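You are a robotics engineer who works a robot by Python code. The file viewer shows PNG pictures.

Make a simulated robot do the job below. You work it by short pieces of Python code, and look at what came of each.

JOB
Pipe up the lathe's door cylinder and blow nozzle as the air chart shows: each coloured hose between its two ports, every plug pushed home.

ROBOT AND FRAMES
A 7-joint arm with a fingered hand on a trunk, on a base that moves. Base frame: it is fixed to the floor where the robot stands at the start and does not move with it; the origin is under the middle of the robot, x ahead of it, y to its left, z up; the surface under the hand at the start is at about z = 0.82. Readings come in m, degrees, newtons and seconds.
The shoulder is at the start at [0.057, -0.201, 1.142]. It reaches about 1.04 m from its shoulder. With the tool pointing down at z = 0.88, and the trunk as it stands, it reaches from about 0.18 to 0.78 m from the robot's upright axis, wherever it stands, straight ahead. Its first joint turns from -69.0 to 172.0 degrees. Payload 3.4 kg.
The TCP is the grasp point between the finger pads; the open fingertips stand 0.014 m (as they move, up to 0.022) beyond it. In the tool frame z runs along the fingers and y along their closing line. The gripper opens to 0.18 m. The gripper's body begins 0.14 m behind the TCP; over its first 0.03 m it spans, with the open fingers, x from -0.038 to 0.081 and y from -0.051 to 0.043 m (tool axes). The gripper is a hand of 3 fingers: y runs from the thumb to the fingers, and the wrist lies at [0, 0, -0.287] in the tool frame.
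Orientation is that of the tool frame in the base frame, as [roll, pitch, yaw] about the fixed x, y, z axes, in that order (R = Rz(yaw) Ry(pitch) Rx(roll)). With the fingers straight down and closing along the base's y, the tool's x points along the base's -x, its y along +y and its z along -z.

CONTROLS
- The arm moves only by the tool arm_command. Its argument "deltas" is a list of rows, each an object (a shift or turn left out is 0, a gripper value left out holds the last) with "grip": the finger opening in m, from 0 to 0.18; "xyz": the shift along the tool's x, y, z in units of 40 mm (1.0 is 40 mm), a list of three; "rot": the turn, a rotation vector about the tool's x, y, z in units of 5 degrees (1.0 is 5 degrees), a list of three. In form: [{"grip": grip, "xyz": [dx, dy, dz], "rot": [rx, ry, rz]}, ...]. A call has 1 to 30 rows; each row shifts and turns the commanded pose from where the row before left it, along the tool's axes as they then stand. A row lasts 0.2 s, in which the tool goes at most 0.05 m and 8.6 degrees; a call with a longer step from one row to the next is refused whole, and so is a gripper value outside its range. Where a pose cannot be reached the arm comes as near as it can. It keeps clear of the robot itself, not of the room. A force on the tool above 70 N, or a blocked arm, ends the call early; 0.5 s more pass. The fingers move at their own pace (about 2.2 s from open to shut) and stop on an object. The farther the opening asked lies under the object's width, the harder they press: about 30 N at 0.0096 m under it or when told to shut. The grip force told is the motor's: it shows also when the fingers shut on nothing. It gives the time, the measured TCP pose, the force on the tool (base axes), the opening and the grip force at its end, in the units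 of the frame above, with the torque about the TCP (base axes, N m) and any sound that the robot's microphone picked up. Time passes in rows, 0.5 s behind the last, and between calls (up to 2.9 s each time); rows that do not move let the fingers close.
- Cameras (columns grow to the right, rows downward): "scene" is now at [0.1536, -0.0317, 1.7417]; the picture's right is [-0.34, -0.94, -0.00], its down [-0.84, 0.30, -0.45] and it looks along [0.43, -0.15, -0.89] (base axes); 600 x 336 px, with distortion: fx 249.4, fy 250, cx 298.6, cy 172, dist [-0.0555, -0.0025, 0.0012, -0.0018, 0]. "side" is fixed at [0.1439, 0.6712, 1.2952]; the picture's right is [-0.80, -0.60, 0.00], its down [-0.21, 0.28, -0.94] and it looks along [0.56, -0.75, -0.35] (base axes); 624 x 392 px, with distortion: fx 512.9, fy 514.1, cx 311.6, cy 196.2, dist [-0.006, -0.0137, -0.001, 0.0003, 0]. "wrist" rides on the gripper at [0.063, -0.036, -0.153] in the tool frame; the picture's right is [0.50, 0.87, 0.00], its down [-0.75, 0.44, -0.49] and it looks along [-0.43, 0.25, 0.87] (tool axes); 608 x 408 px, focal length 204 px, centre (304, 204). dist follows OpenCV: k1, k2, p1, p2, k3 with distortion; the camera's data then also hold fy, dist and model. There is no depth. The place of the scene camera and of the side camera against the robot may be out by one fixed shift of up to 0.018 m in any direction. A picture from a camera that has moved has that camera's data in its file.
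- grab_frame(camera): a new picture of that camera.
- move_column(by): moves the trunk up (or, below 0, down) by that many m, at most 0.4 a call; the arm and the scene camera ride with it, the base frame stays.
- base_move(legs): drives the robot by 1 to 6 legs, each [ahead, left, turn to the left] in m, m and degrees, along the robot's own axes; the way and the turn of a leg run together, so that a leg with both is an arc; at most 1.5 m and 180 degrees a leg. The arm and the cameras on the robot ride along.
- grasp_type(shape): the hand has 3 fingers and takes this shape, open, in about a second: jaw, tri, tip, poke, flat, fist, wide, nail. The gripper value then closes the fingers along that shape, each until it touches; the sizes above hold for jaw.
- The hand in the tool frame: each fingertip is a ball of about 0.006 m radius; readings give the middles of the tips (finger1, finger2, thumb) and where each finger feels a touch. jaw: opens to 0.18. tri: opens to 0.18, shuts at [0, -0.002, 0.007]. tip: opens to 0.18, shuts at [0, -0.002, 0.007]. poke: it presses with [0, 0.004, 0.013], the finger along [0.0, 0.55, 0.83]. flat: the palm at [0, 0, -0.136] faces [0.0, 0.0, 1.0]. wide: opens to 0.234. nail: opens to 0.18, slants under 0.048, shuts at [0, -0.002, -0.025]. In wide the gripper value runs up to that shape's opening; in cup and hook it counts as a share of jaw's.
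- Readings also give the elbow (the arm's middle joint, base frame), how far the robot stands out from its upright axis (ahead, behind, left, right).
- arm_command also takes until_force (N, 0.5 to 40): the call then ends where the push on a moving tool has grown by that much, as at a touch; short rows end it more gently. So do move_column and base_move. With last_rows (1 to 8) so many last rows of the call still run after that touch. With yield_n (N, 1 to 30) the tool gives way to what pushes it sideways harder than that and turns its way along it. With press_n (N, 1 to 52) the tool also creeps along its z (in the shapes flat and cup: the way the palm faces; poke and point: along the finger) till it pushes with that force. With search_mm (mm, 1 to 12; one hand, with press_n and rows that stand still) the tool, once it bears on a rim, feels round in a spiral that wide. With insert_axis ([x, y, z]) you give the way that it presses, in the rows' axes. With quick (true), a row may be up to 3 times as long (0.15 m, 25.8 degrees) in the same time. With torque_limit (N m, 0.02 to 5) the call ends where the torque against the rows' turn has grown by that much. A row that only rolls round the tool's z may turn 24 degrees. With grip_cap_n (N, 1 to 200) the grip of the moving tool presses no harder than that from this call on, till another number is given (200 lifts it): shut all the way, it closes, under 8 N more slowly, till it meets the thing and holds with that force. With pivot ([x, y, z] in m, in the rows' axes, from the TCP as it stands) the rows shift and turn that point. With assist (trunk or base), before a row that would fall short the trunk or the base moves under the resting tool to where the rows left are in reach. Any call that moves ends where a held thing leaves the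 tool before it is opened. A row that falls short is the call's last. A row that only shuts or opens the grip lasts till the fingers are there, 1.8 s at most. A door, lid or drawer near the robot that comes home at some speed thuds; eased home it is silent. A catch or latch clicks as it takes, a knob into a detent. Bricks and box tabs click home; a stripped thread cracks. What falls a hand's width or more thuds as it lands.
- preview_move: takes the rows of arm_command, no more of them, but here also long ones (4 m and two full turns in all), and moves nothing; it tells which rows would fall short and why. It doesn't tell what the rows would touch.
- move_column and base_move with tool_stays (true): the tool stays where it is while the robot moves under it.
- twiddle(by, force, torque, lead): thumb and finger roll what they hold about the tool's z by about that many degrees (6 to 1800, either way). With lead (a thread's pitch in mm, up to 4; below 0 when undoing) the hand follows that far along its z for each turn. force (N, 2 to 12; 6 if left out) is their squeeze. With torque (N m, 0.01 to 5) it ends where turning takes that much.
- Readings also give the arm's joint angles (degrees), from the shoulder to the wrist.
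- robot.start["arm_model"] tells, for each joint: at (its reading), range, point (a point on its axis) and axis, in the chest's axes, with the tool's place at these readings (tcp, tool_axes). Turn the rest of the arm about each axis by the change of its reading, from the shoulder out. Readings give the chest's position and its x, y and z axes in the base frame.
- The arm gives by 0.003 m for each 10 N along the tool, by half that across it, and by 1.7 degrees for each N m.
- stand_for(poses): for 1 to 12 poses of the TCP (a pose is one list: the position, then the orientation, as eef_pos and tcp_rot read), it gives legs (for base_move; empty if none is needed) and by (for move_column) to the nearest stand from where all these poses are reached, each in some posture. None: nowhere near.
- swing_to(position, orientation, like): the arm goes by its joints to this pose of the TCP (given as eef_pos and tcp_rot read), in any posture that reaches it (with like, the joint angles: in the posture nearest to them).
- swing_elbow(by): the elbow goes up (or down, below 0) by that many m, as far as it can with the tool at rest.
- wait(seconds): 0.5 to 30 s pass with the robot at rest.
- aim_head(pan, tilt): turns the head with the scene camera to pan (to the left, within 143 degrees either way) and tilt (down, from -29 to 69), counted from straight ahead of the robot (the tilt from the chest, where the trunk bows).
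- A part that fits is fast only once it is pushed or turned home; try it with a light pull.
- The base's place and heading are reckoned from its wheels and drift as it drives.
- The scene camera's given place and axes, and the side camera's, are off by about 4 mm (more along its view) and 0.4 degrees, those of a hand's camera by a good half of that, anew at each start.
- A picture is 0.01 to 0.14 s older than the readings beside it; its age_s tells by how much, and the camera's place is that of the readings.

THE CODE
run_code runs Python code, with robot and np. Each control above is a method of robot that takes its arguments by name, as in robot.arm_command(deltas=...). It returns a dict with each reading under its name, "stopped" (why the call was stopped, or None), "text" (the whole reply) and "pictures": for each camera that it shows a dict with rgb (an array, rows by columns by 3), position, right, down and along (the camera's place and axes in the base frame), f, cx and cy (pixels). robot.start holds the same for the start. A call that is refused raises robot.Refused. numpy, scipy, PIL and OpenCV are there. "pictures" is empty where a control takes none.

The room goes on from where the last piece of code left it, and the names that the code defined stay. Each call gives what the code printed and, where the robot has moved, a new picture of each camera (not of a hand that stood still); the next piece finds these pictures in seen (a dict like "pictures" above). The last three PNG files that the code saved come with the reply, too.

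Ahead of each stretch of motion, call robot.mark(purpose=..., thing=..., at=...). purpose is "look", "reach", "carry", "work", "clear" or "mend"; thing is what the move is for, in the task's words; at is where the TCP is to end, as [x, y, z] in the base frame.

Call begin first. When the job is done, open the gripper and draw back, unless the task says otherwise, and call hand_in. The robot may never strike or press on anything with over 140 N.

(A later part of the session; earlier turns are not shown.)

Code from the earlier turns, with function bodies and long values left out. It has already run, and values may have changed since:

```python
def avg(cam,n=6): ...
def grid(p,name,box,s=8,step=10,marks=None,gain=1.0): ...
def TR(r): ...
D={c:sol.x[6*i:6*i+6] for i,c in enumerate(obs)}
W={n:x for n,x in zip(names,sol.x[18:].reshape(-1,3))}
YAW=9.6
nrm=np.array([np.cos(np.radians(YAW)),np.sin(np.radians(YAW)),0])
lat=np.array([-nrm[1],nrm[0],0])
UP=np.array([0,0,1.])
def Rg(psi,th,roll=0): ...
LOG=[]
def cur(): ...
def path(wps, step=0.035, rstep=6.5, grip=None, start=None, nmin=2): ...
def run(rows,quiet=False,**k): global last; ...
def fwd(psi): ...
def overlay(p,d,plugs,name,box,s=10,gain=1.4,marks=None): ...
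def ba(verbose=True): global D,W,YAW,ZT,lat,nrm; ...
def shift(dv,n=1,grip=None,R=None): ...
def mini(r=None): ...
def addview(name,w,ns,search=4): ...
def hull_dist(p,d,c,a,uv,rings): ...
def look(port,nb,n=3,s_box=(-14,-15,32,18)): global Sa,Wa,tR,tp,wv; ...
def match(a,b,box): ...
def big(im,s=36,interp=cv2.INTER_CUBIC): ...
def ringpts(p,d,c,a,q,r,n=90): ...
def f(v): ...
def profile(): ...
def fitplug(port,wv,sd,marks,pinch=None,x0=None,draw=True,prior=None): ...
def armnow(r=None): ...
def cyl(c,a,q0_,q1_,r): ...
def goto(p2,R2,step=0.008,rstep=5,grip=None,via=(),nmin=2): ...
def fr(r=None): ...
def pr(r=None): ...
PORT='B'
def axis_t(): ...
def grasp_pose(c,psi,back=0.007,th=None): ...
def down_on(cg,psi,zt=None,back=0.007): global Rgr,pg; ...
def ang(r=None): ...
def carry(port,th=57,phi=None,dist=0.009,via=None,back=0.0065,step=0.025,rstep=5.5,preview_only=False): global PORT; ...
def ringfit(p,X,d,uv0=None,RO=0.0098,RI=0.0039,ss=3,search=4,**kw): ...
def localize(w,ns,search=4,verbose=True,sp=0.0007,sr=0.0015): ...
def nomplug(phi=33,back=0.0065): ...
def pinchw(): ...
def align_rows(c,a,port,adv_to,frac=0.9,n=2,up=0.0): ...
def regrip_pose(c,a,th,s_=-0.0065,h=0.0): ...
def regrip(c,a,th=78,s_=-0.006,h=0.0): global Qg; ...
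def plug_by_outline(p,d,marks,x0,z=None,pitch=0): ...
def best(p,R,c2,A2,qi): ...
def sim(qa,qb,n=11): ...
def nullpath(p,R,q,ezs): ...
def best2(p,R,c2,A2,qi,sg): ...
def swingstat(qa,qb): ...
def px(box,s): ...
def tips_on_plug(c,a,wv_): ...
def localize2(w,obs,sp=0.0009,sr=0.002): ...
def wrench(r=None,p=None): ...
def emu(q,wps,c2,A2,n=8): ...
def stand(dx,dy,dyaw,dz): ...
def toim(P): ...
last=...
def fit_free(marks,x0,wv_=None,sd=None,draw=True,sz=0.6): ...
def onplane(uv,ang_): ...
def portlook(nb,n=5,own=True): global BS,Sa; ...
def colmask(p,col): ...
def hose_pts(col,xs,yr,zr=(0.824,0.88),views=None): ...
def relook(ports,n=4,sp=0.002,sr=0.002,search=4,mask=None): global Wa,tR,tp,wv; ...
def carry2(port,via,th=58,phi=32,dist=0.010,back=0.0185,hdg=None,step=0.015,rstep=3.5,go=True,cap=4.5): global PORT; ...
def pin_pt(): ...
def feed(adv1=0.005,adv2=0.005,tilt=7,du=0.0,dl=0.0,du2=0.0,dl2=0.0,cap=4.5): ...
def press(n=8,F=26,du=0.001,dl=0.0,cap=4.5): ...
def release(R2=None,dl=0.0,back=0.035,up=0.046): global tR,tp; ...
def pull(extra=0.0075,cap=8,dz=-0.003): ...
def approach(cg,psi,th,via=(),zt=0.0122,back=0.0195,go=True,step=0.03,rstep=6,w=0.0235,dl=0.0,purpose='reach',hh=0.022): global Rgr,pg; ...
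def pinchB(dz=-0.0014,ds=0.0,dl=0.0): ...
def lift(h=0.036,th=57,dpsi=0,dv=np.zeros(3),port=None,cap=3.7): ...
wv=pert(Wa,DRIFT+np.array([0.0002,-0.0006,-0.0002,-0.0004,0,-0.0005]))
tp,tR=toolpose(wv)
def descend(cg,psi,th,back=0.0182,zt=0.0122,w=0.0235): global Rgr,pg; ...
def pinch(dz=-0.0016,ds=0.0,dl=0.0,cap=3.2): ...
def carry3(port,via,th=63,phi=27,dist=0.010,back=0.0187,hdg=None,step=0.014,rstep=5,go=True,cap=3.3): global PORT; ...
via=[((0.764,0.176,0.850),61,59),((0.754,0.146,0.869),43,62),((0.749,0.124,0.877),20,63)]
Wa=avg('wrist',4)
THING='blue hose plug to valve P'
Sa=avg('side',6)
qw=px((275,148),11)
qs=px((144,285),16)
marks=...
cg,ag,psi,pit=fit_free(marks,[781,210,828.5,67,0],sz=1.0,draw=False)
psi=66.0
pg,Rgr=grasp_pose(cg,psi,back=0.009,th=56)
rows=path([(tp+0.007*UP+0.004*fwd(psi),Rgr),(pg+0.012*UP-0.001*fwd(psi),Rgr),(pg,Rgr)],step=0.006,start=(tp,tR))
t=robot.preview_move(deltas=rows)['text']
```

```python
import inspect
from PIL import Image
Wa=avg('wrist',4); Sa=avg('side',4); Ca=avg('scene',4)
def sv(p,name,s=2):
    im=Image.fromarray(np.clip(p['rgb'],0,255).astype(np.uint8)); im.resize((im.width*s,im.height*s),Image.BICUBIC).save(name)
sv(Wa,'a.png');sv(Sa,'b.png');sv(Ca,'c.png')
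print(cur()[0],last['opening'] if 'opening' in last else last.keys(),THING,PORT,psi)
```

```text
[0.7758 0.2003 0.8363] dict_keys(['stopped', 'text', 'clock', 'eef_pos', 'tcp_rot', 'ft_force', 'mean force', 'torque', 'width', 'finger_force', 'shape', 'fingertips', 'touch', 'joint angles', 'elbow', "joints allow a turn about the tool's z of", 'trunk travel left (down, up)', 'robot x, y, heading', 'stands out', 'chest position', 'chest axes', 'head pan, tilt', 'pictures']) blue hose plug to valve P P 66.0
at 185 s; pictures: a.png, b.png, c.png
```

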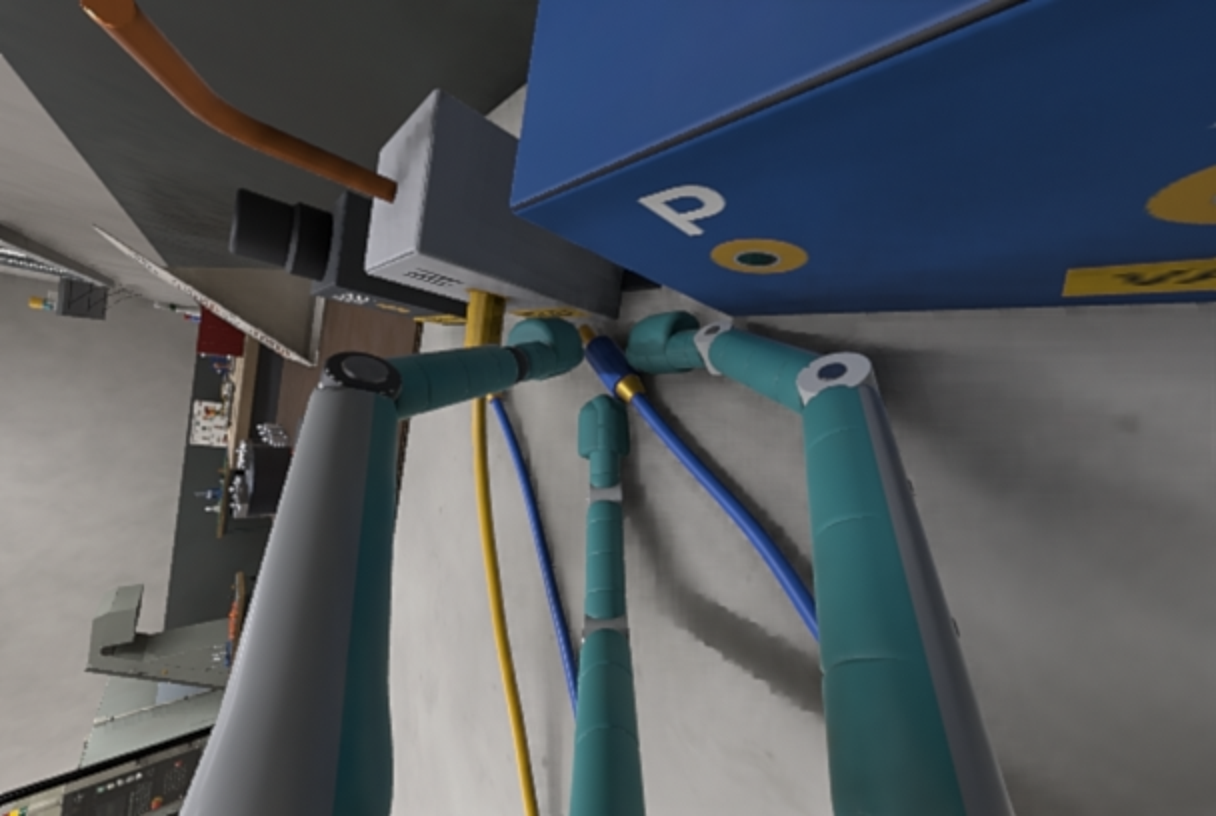

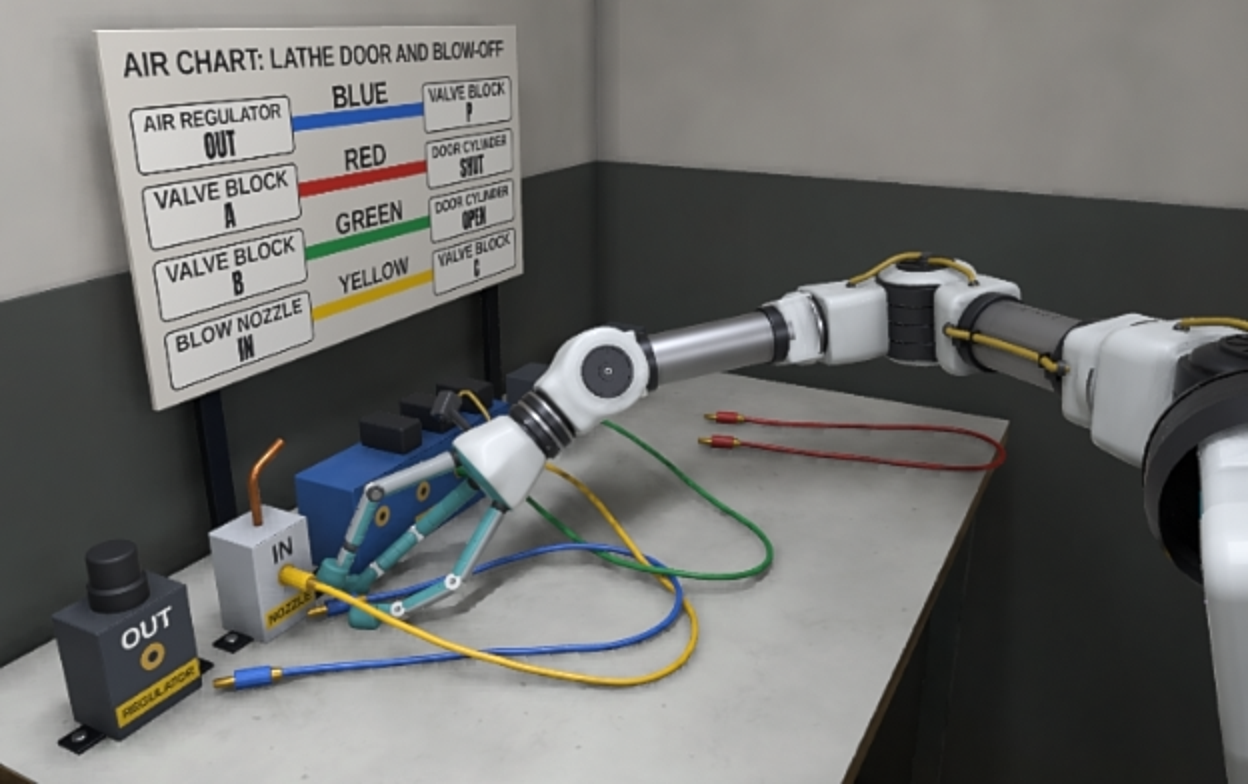

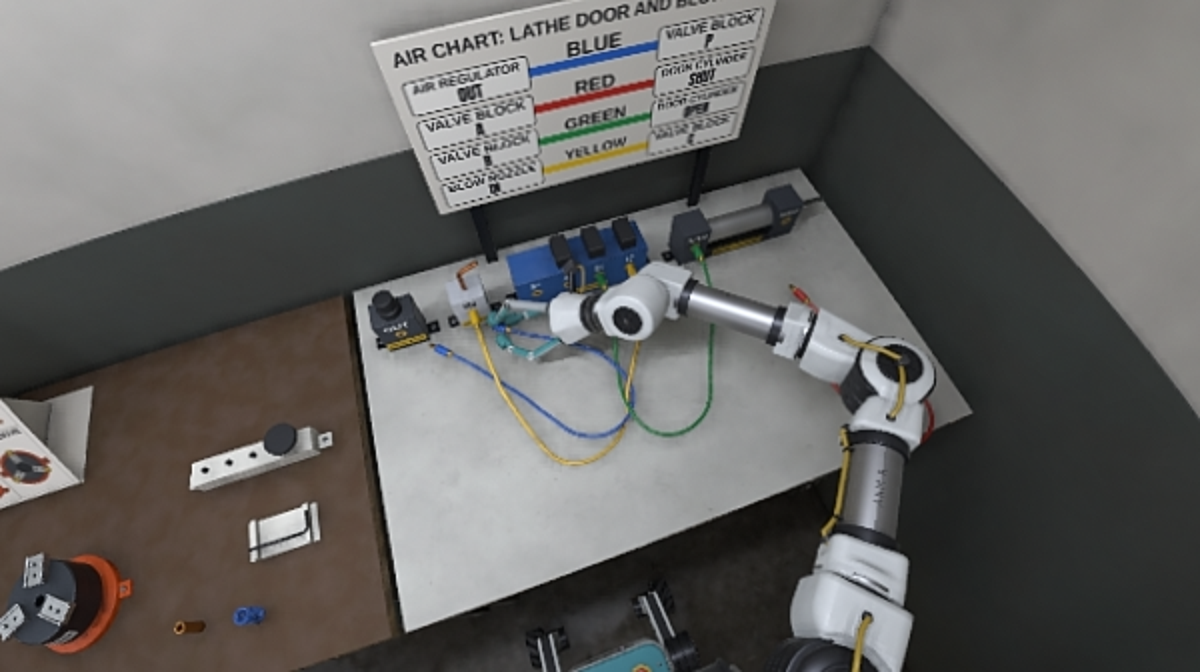

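```python
robot.mark(purpose='reach',thing=THING,at=[0.776,0.2,0.8345])
ok=pinchB(dz=-0.0016); print(ok)
if ok:
    run([{},{}],quiet=True,grip_cap_n=6.5); mini()
Wa=avg('wrist',3); grid(Wa,'a.png',(270,140,350,220),s=10,step=5,gain=1.6)
```

```text
186.5 w 0.0176 F 3.3 ft [-0.6, -0.3, 2.7] tips [[12.8, 4.4, 6.9], [-12.1, 3.4, 5.2], [-0.4, -11.5, 5.8]] touch [[0.0124, 0.0065, 0.006], [-0.0112, 0.007, 0.0053], [0.0001, -0.007, 0.0091]] None
sep 24.9
True
187.0 w 0.0186 F 6.9 ft [0.6, 0.1, 2.3] tips [[12.6, 4.6, 6.2], [-11.5, 4.3, 6.1], [0.0, -11.2, 4.8]] touch [[0.0093, 0.0049, 0.0054], [-0.008, 0.0053, 0.0061], [0.0, -0.0071, 0.0075]] None
at 187 s; pictures: scene, wrist, side, a.png
```

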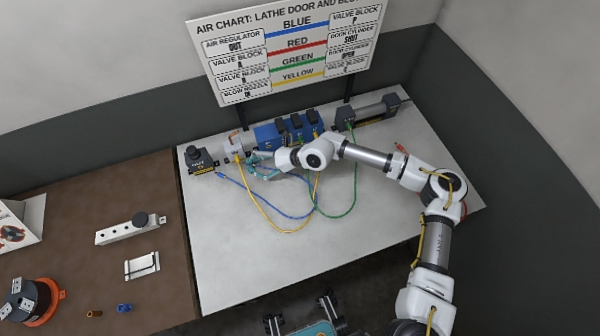

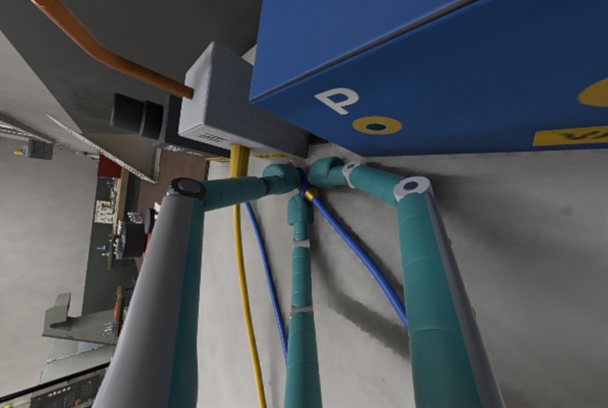

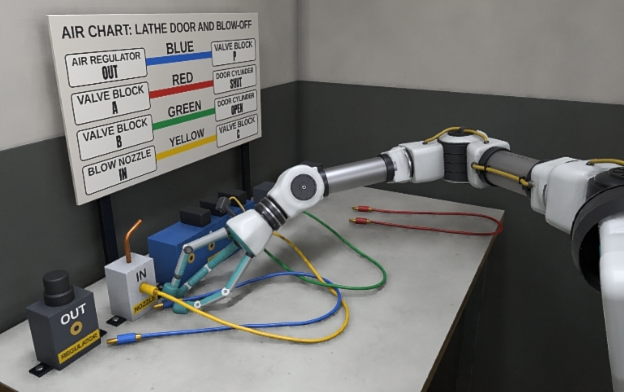

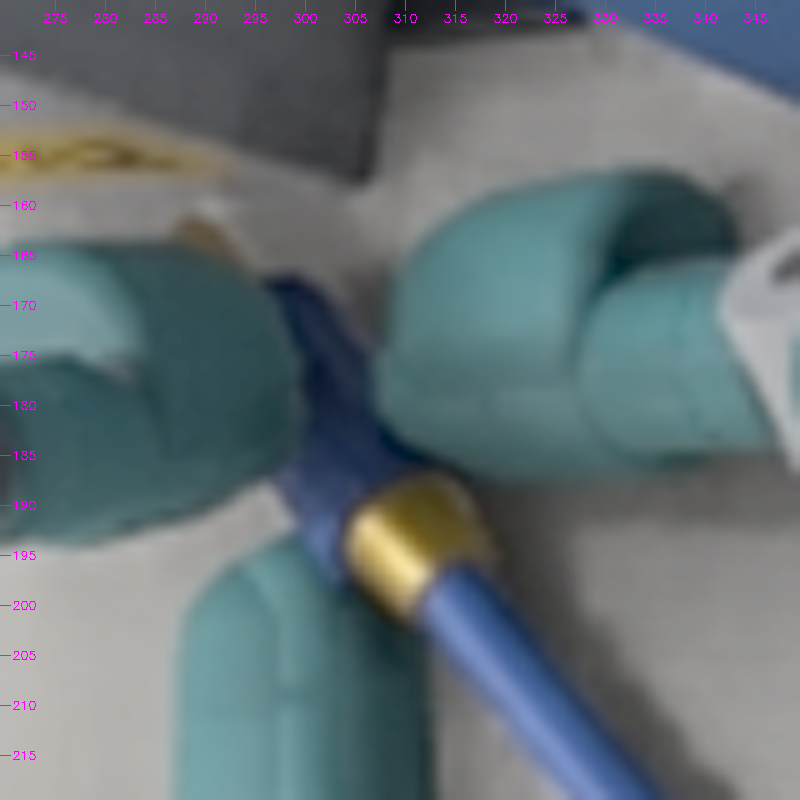

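```python
via=[((0.768,0.185,0.850),62,58),((0.760,0.148,0.869),43,59),((0.757,0.124,0.877),20,59)]
ok=carry3('P',via,th=59,phi=31,back=0.008,hdg=YAW-3,dist=0.009,step=0.013,rstep=5.5,cap=6.5)
print(ok)
if ok: portlook(['A'],n=4)
```

```text
14 [0.767 0.124 0.877] every row is in reach | emu [ 107.   39.  -86.  119. -145.   86.   83.] min wall 0.243 min elbow z 1.02
190.3 w 0.0159 F 6.6 ft [0.0, 0.7, 0.9] tips [[12.6, 4.6, 6.2], [-11.5, 4.3, 6.1], [-0.8, -9.5, 5.3]] touch [[0.008, 0.0045, 0.0063], [-0.0069, 0.0039, 0.0056], [0.0003, -0.0046, 0.0083]] None
[0.1 0.7 0.9] [112.3, 38.8, -90.5, 119.3, -142.5, 85.0, 86.2]
True
P [-0.3  1.3] 4.9; A [0.1 1.3] 5.3; pert [-0.0007 -0.0001 -0.0006 -0.0001  0.0007  0.    ] res [-0.1  0.2  0.2 -0.1]
TCP from port [-49.6   1.2   5.4] ring px wrist [283.7 160.7] side [190.8 257.5]
side box (182, 246, 221, 271, 20)
at 190 s; pictures: scene, wrist, side, a.png, b.png
```

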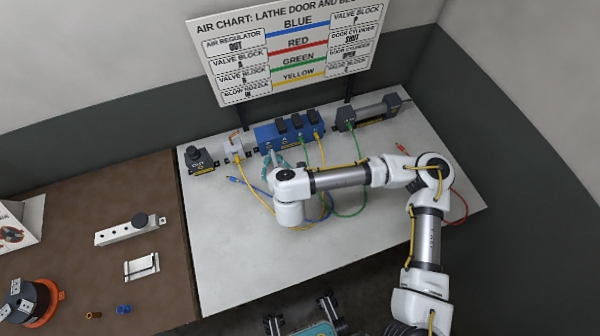

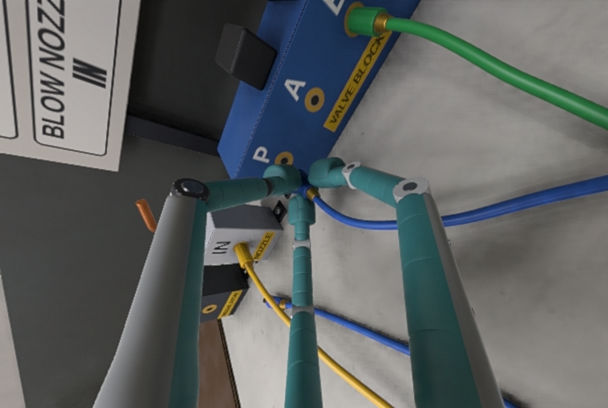

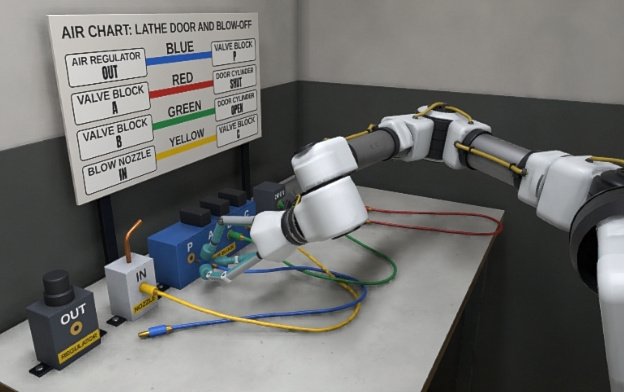

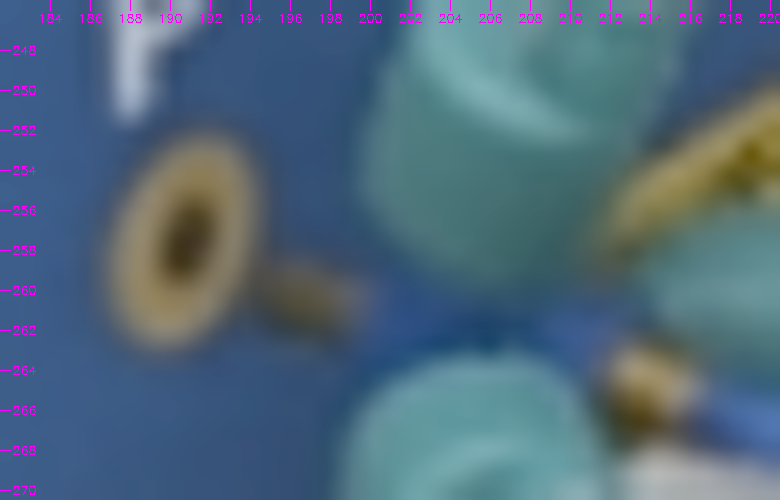

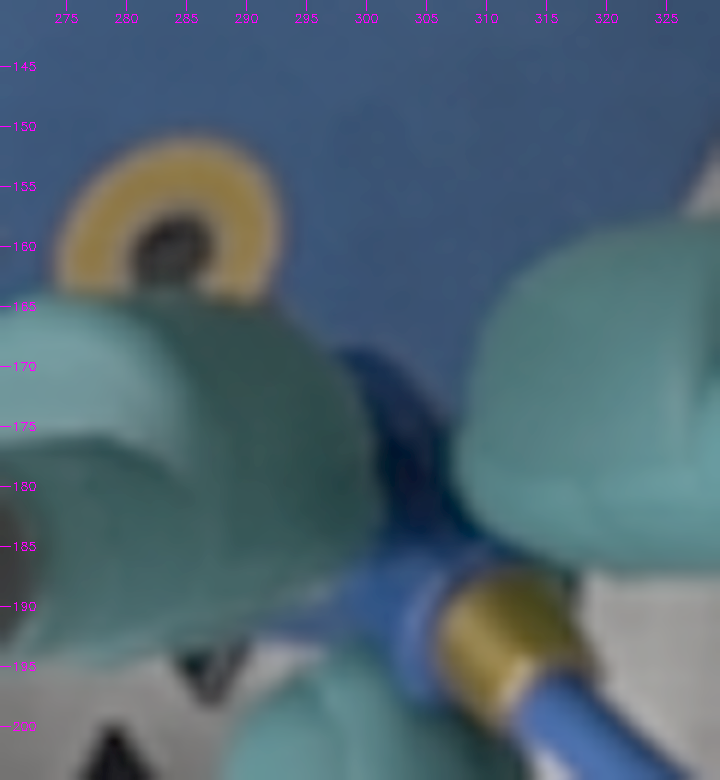

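```python
w_=px((270,140),12); s_=px(BS[:2],BS[4])
marks=[('w','body',w_(390,372),0.5),('w','body',w_(430,418),0.5),('w','body',w_(350,347),0.6),('w','body',w_(405,680),0.7),
('w','fer',w_(470,705),0.5),('w','fer',w_(592,650),0.5),('w','pt',w_(548,705),-20,1.0),
('s','pin',s_(310,266),0.4),('s','pin',s_(305,336),0.4),('s','pt',s_(262,288),28,0.8),('s','pt',s_(652,392),-16.5,0.6)]
x,c,a=fitplug('P',wv,Sa,marks,pinch=pin_pt(),x0=[-10,0,-2,0,0])
```

```text
tip along,left,up [mm], yaw,pitch [-9.7  1.5 -1.5  0.7  0.7] +- [0.7 0.4 0.5 0.8 1.1] res [ 0.   0.  -0.  -0.6  0.7 -0.5 -0.4 -0.4 -0.3 -1.5 -0.4 -0.1 -0.2 -0.1  0.5  0.6  0.1 -0.8 -0.1]
pinch along plug -7.8
at 190 s; pictures: a.png, b.png
```

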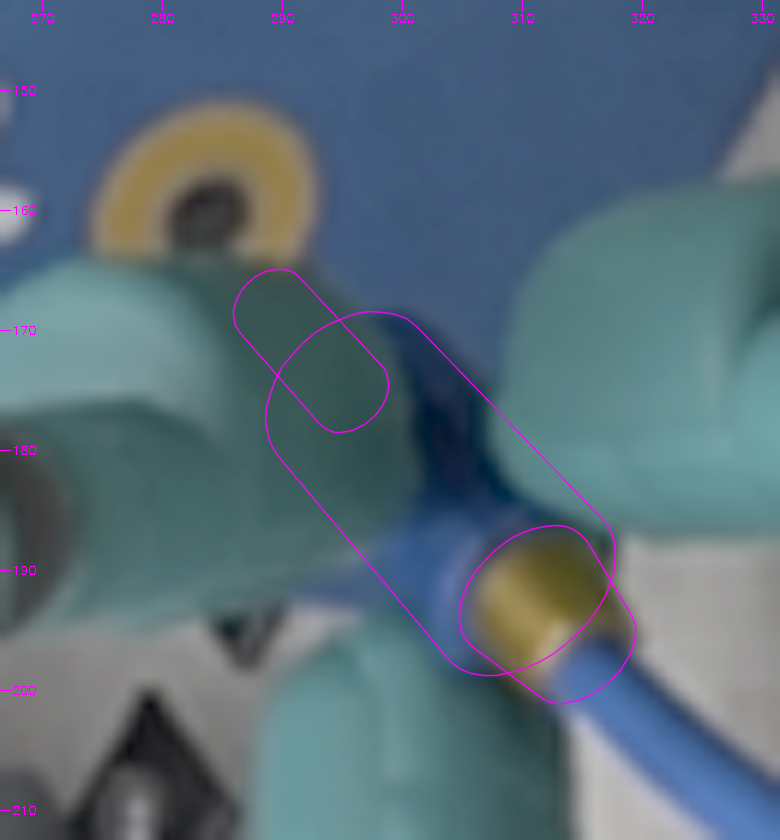

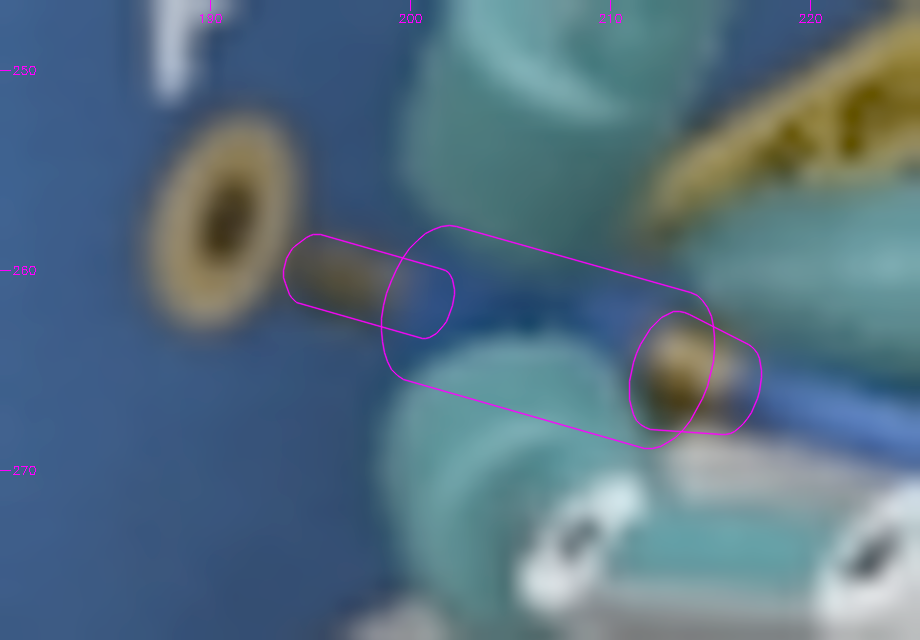

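```python
robot.mark(purpose='work',thing='push home: '+THING,at=[float(v) for v in tp+0.02*nrm])
d1=0.006*nrm-0.0015*lat+0.0016*UP
rows=shift(d1,2)+shift(0.0145*nrm,5)+[{}]
run(rows,quiet=True,grip_cap_n=7,until_force=7); mini(); print(fr(),pr(),wrench())
portlook(['A'],n=3,own=False)
```

```text
192.4 w 0.0163 F 7.5 ft [-3.7, -1.7, 0.8] tips [[12.4, 5.8, 6.4], [-11.4, 6.3, 6.0], [-0.8, -9.5, 5.3]] touch [[0.0077, 0.006, 0.0067], [-0.0069, 0.0061, 0.0051], [0.0002, -0.0044, 0.0084]] None
[-3.9 -1.1  0.8] [-30.6   1.2   7.1] (array([-3.9, -1.1,  0.8]), array([-33.,  -7.,  67.]))
A [0.5 0.3] 5.2; pert [-0.0001 -0.0004 -0.0002 -0.0002  0.0001 -0.0002] res [ 0.1 -0. ]
TCP from port [-31.3   0.1   6.6] ring px wrist [292.5 171.5] side [190.8 257.5]
side box (182, 246, 221, 271, 20)
at 192 s; pictures: scene, wrist, side, a.png, b.png
```

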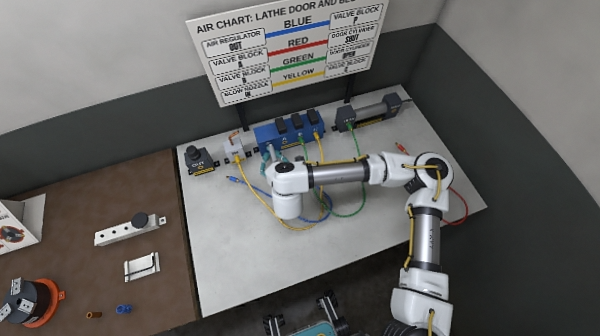

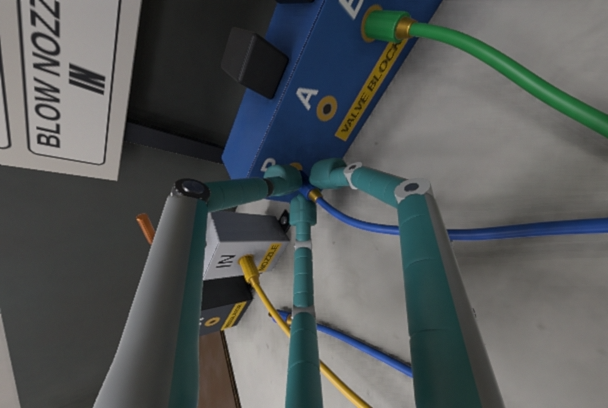

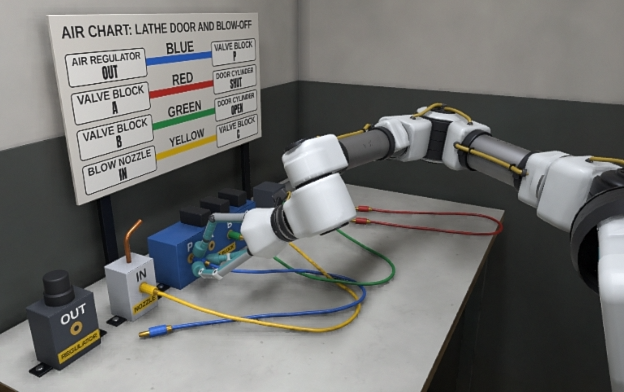

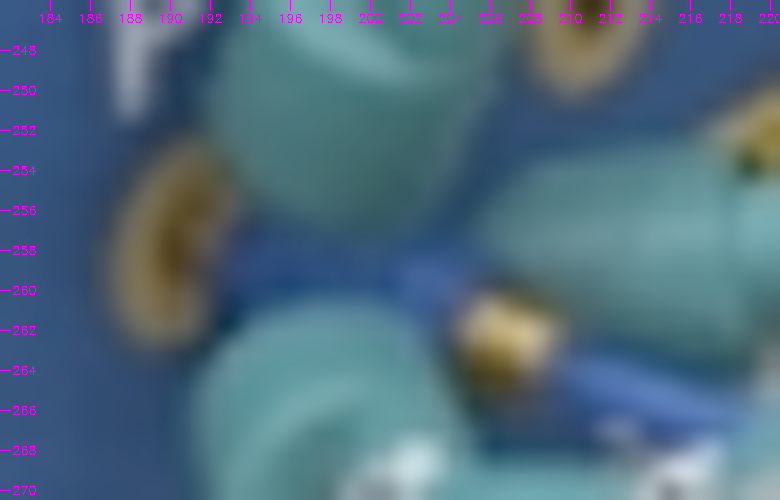

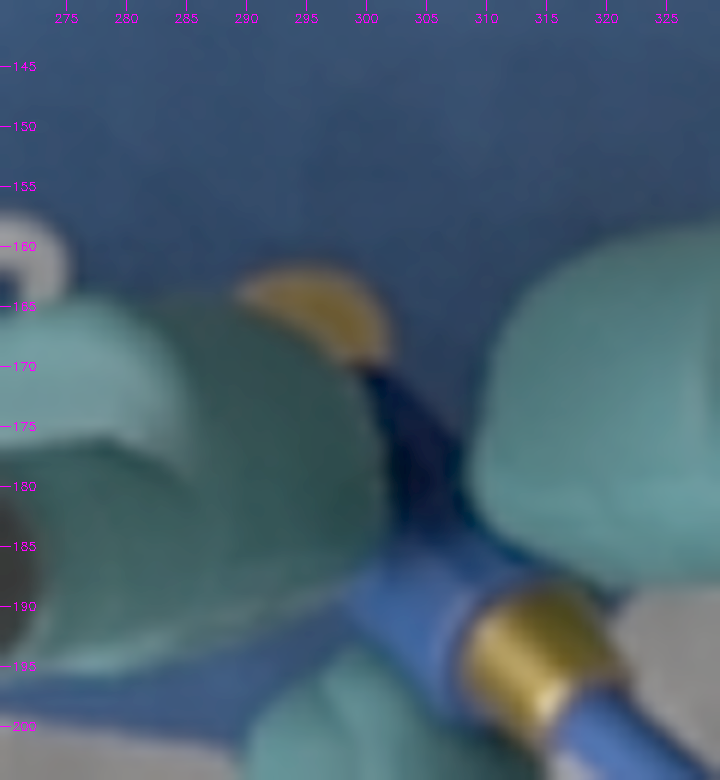

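```python
w_=px((270,140),12); s_=px(BS[:2],BS[4])
marks=[('w','body',w_(400,385),0.5),('w','body',w_(445,428),0.5),('w','body',w_(425,685),0.7),
('w','fer',w_(495,720),0.5),('w','fer',w_(618,660),0.5),('w','pt',w_(580,715),-20,1.0),
('s','pt',s_(510,340),-16.5,0.5)]
x,c,a=fitplug('P',wv,Sa,marks,pinch=pin_pt(),x0=[7,0,0,0,0],draw=False)
tips_on_plug(c,a,wv)
for i,r in enumerate(LOG):
    if 'snap' in r['text'].lower():
        for j in range(i-3,i+1):
            q=LOG[j]; p,R=TR(q); k=min(W,key=lambda k:np.linalg.norm(W[k]-p)); d=p-W[k]
            th=np.degrees(np.arccos(-R[2,2])); hd=np.degrees(np.arctan2(R[1,2],R[0,2]))
            print(j,k,(np.array([d@nrm,d@lat,d[2]])*1000).round(1),'th %.1f hd %.1f'%(th,hd),'w',q['width'],q['finger_force'],fr(q),(np.array(q['fingertips'])*1000).round(1).tolist())
        print()
```

```text
tip along,left,up [mm], yaw,pitch [ 7.   1.4 -1.3  2.3  1.1] +- [0.8 1.4 3.7 2.  5.3] res [ 0.2  0.1 -0.2 -0.2 -0.9 -0.1 -0.4 -0.6 -1.3  0.8  1.2  0.1 -0.7 -0.4]
pinch along plug -6.9
tips on plug (s,left,up) [[-8.9, -12.3, 0.2], [-7.5, 11.4, 0.0], [-0.5, 0.2, 13.7]]
23 B [-30.9   1.    4. ] th 72.6 hd 9.2 w 0.0187 20.1 [-4.  -0.5  1.8] [[9.2, 7.0, 5.4], [-10.8, 7.1, 4.9], [0.7, -8.4, 3.8]]
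24 B [-31.1   0.5   2.2] th 72.2 hd 9.2 w 0.0215 20.4 [-6.3 -0.3  1.9] [[10.9, 6.2, 5.1], [-10.1, 5.2, 4.8], [-0.2, -8.6, 2.7]]
25 B [-30.2   0.4   3.7] th 72.4 hd 9.2 w 0.0214 20.0 [-4.6  0.2 -1.5] [[9.8, 6.0, 4.8], [-10.7, 6.6, 4.9], [-0.2, -8.6, 2.7]]
26 B [-23.8   0.7   4.4] th 72.1 hd 9.2 w 0.0215 20.1 [-10.8   0.2  -0.6] [[9.8, 6.0, 4.8], [-10.7, 6.6, 4.9], [-0.2, -6.9, 3.2]]

46 OPEN [-46.3   2.    6.1] th 65.8 hd 16.4 w 0.0083 5.0 [-5.8 -0.1  0.1] [[9.1, 4.5, 7.5], [-8.9, 2.5, 6.4], [-0.7, -4.4, 5.7]]
47 OPEN [-42.3   0.2   6.5] th 65.7 hd 16.3 w 0.007 5.7 [-10.2  -0.1   1.8] [[8.5, 5.6, 6.5], [-8.0, 1.7, 5.8], [0.9, -1.4, 3.8]]
48 OPEN [-41.2   2.    8.4] th 65.5 hd 16.3 w 0.0075 5.0 [-18.5  -0.8   2.6] [[8.8, 6.2, 6.7], [-8.0, 2.9, 6.2], [-0.1, -0.8, 4.6]]
49 OPEN [-33.5   0.1  10.1] th 65.5 hd 16.4 w 0.0078 3.6 [-18.4   0.4   3.2] [[8.8, 6.2, 6.7], [-8.9, 3.5, 6.9], [-0.1, -0.8, 4.6]]

60 g1 [-14.1  28.4  47.7] th 58.3 hd 9.7 w 0.0103 3.8 [-0.4  0.1 -0.7] [[9.0, 4.5, 6.6], [-8.5, 5.1, 6.6], [-0.1, -8.9, 5.6]]
61 C [-53.5   1.4   7.1] th 58.9 hd 12.9 w 0.0103 3.7 [-0.9  0.3 -1.2] [[9.0, 4.5, 6.6], [-10.1, 5.4, 6.8], [-0.1, -8.9, 5.6]]
62 C [-45.5   1.8   6.5] th 66.0 hd 12.8 w 0.0108 4.6 [-3.5 -0.1 -0.3] [[9.0, 4.5, 6.6], [-8.9, 3.8, 6.9], [-0.1, -7.3, 6.1]]
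63 C [-29.7   2.2   9.1] th 65.5 hd 12.8 w 0.0132 4.5 [-14.6  -1.2  -0. ] [[9.4, 7.1, 5.9], [-8.9, 6.3, 6.4], [-0.4, -7.1, 5.2]]

70 b1t [-6.  31.5 46.7] th 67.9 hd 7.7 w 0.0072 3.1 [-0.6  0.  -0.3] [[10.3, 2.9, 6.9], [-8.5, 3.2, 7.5], [-0.5, -5.4, 6.2]]
71 b1t [ 1.6 27.1 46.5] th 70.2 hd 4.3 w 0.0072 2.8 [-1.9 -0.2 -0.3] [[10.3, 2.9, 6.9], [-8.5, 3.2, 7.5], [-0.5, -5.4, 6.2]]
72 IN [-48.4   2.4   4.9] th 70.1 hd 4.5 w 0.0061 4.5 [-3.7 -0.9 -0.7] [[10.3, 2.9, 6.9], [-8.2, 3.8, 7.1], [0.3, -4.8, 4.4]]
73 IN [-34.5   4.1   7.8] th 69.8 hd 4.5 w 0.0067 4.1 [-15.6  -1.    2.4] [[10.7, 4.4, 6.2], [-7.2, 5.5, 7.5], [-0.4, -2.3, 3.9]]
at 192 s; pictures: none, as the robot has not moved
```

```python
def shoulder(along=-0.045,dl=0.0,up=0.0055,th=68,hdg=None,w=0.022,cap=4.5):
    h=np.degrees(np.arctan2(tR[1,2],tR[0,2])) if hdg is None else hdg
    R2=Rg(h,th); p2=W[PORT]+along*nrm+dl*lat+up*UP
    rows=[{'grip':w}]+path([(p2,R2)],step=0.008,rstep=5,start=(tp,tR))+[{'grip':0.012},{'grip':0.0},{}]
    t=robot.preview_move(deltas=rows)['text']; assert t.startswith('every'),t
    robot.mark(purpose='work',thing='push home: '+THING,at=[float(v) for v in p2])
    run(rows,quiet=True,grip_cap_n=cap); mini(); T_=np.array(last['fingertips']); sep=T_[0,0]-T_[1,0]; print(len(rows),'sep',round(sep*1000,1),fr(),pr())
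    return sep
sep=shoulder(along=-0.0452,dl=0.0003)
portlook(['A'],n=3,own=False)
```

```text
196.9 w 0.0119 F 3.1 ft [-0.1, -0.3, 0.6] tips [[10.8, 6.3, 7.5], [-8.6, 5.4, 5.9], [-0.3, -8.9, 5.7]] touch [[0.0048, 0.0049, 0.0066], [-0.004, 0.0038, 0.007], [-0.0003, -0.0039, 0.0077]] None
7 sep 19.4 [-0.2 -0.6  0. ] [-43.3   1.3   5.6]
A [-0.   1.2] 5.0; pert [-0.0004 -0.     -0.0008 -0.0001  0.0007  0.    ] res [0.1 0.1]
TCP from port [-42.8  -0.    5. ] ring px wrist [292.  167.6] side [190.8 257.5]
side box (182, 246, 221, 271, 20)
at 197 s; pictures: scene, wrist, side, a.png, b.png
```

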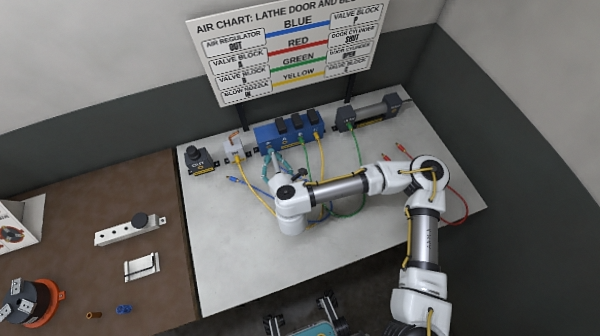

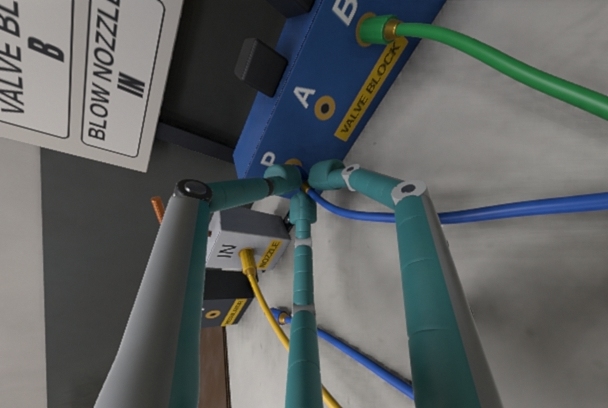

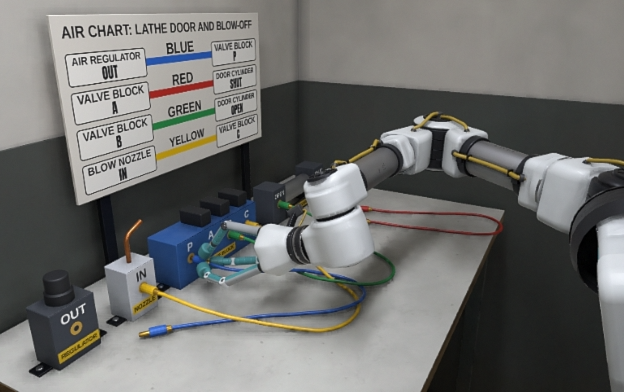

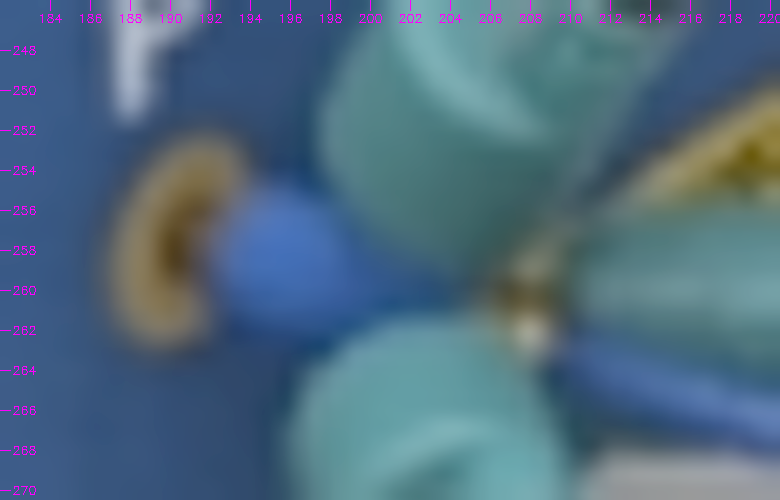

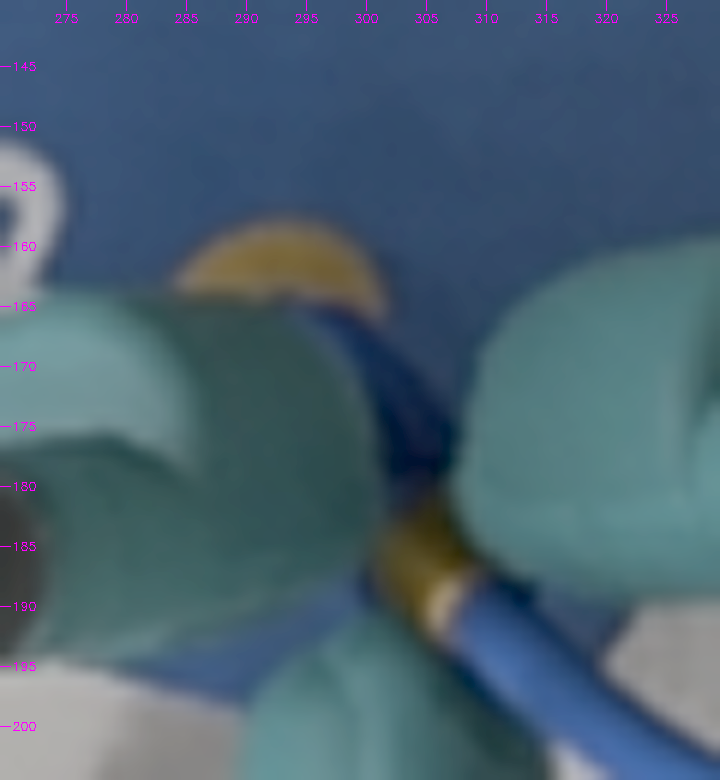

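```python
press(n=9,F=26,du=0.0018)
portlook(['A'],n=3,own=False)
```

```text
199.1 w 0.0148 F 4.1 ft [-23.6, -4.7, 1.2] tips [[10.9, 7.4, 6.0], [-7.8, 7.9, 5.5], [0.3, -7.0, 4.7]] touch [[0.0075, 0.0065, 0.0083], [-0.0062, 0.0063, 0.0081], [0.0013, -0.0024, 0.0069]] None
['heard: snap'] [-16.5  -0.2   0.3] [-30.8   3.5   8.1] (array([-24.1,  -0.7,   1.2]), array([-39.,  33.,  48.]))
A [0.9 1.3] 5.3; pert [-0.0004 -0.0008 -0.0008 -0.0004  0.0006 -0.0005] res [ 0.2 -0. ]
TCP from port [-29.3   1.9   7.7] ring px wrist [299.6 173.1] side [190.8 257.5]
side box (182, 246, 221, 271, 20)
at 199 s; pictures: scene, wrist, side, a.png, b.png
```

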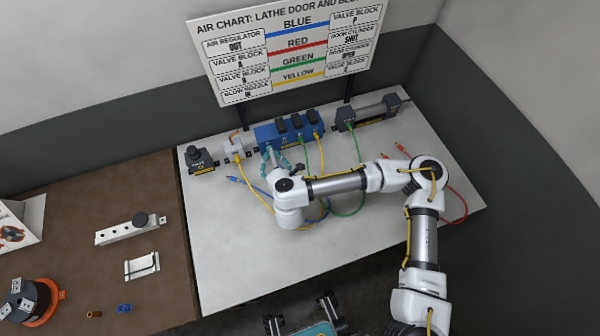

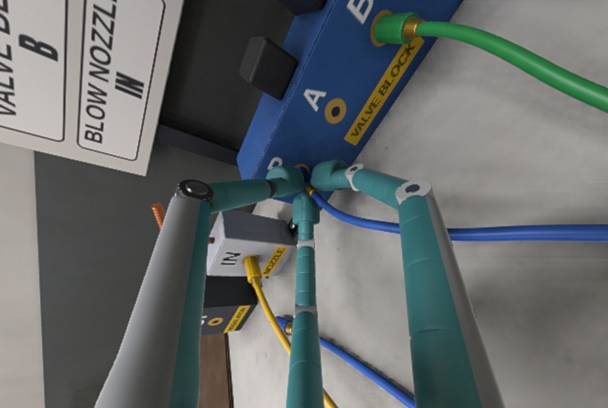

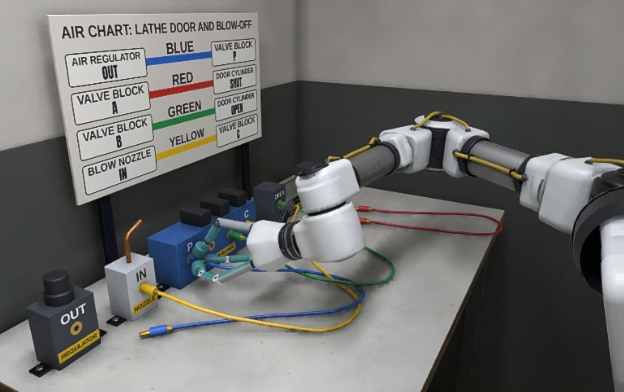

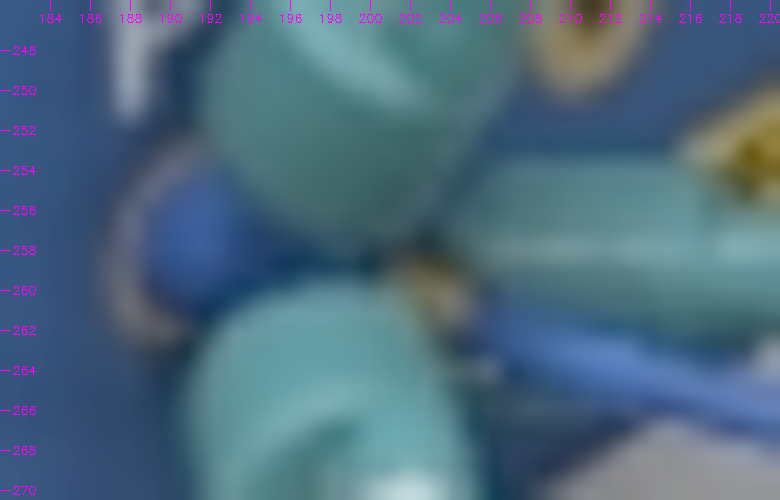

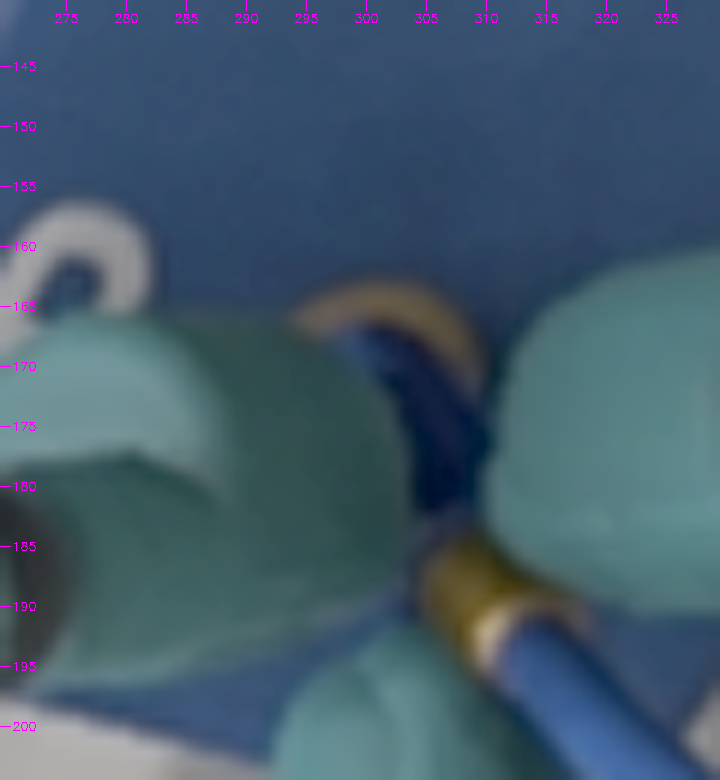

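```python
pull()
Sa=avg('side',4); grid(Sa,'a.png',BS[:4],s=BS[4],step=2,gain=1.4)
grid(Sa,'b.png',(95,300,260,360),s=7,step=10,gain=1.3)
Wa=avg('wrist',4); grid(Wa,'c.png',(190,220,420,408),s=5,step=10,gain=1.3)
```

```text
200.7 w 0.0086 F 7.8 ft [2.0, 1.3, 0.7] tips [[8.0, 2.1, 5.4], [-8.9, 1.8, 6.1], [0.1, -5.8, 4.9]] touch [[0.0035, 0.0034, 0.0066], [-0.0043, 0.0025, 0.008], [-0.0005, -0.0042, 0.0107]] None
pull [2.5 0.8 1.4] [-38.2   1.2   4.8]
at 201 s; pictures: scene, wrist, side, a.png, b.png, c.png
```

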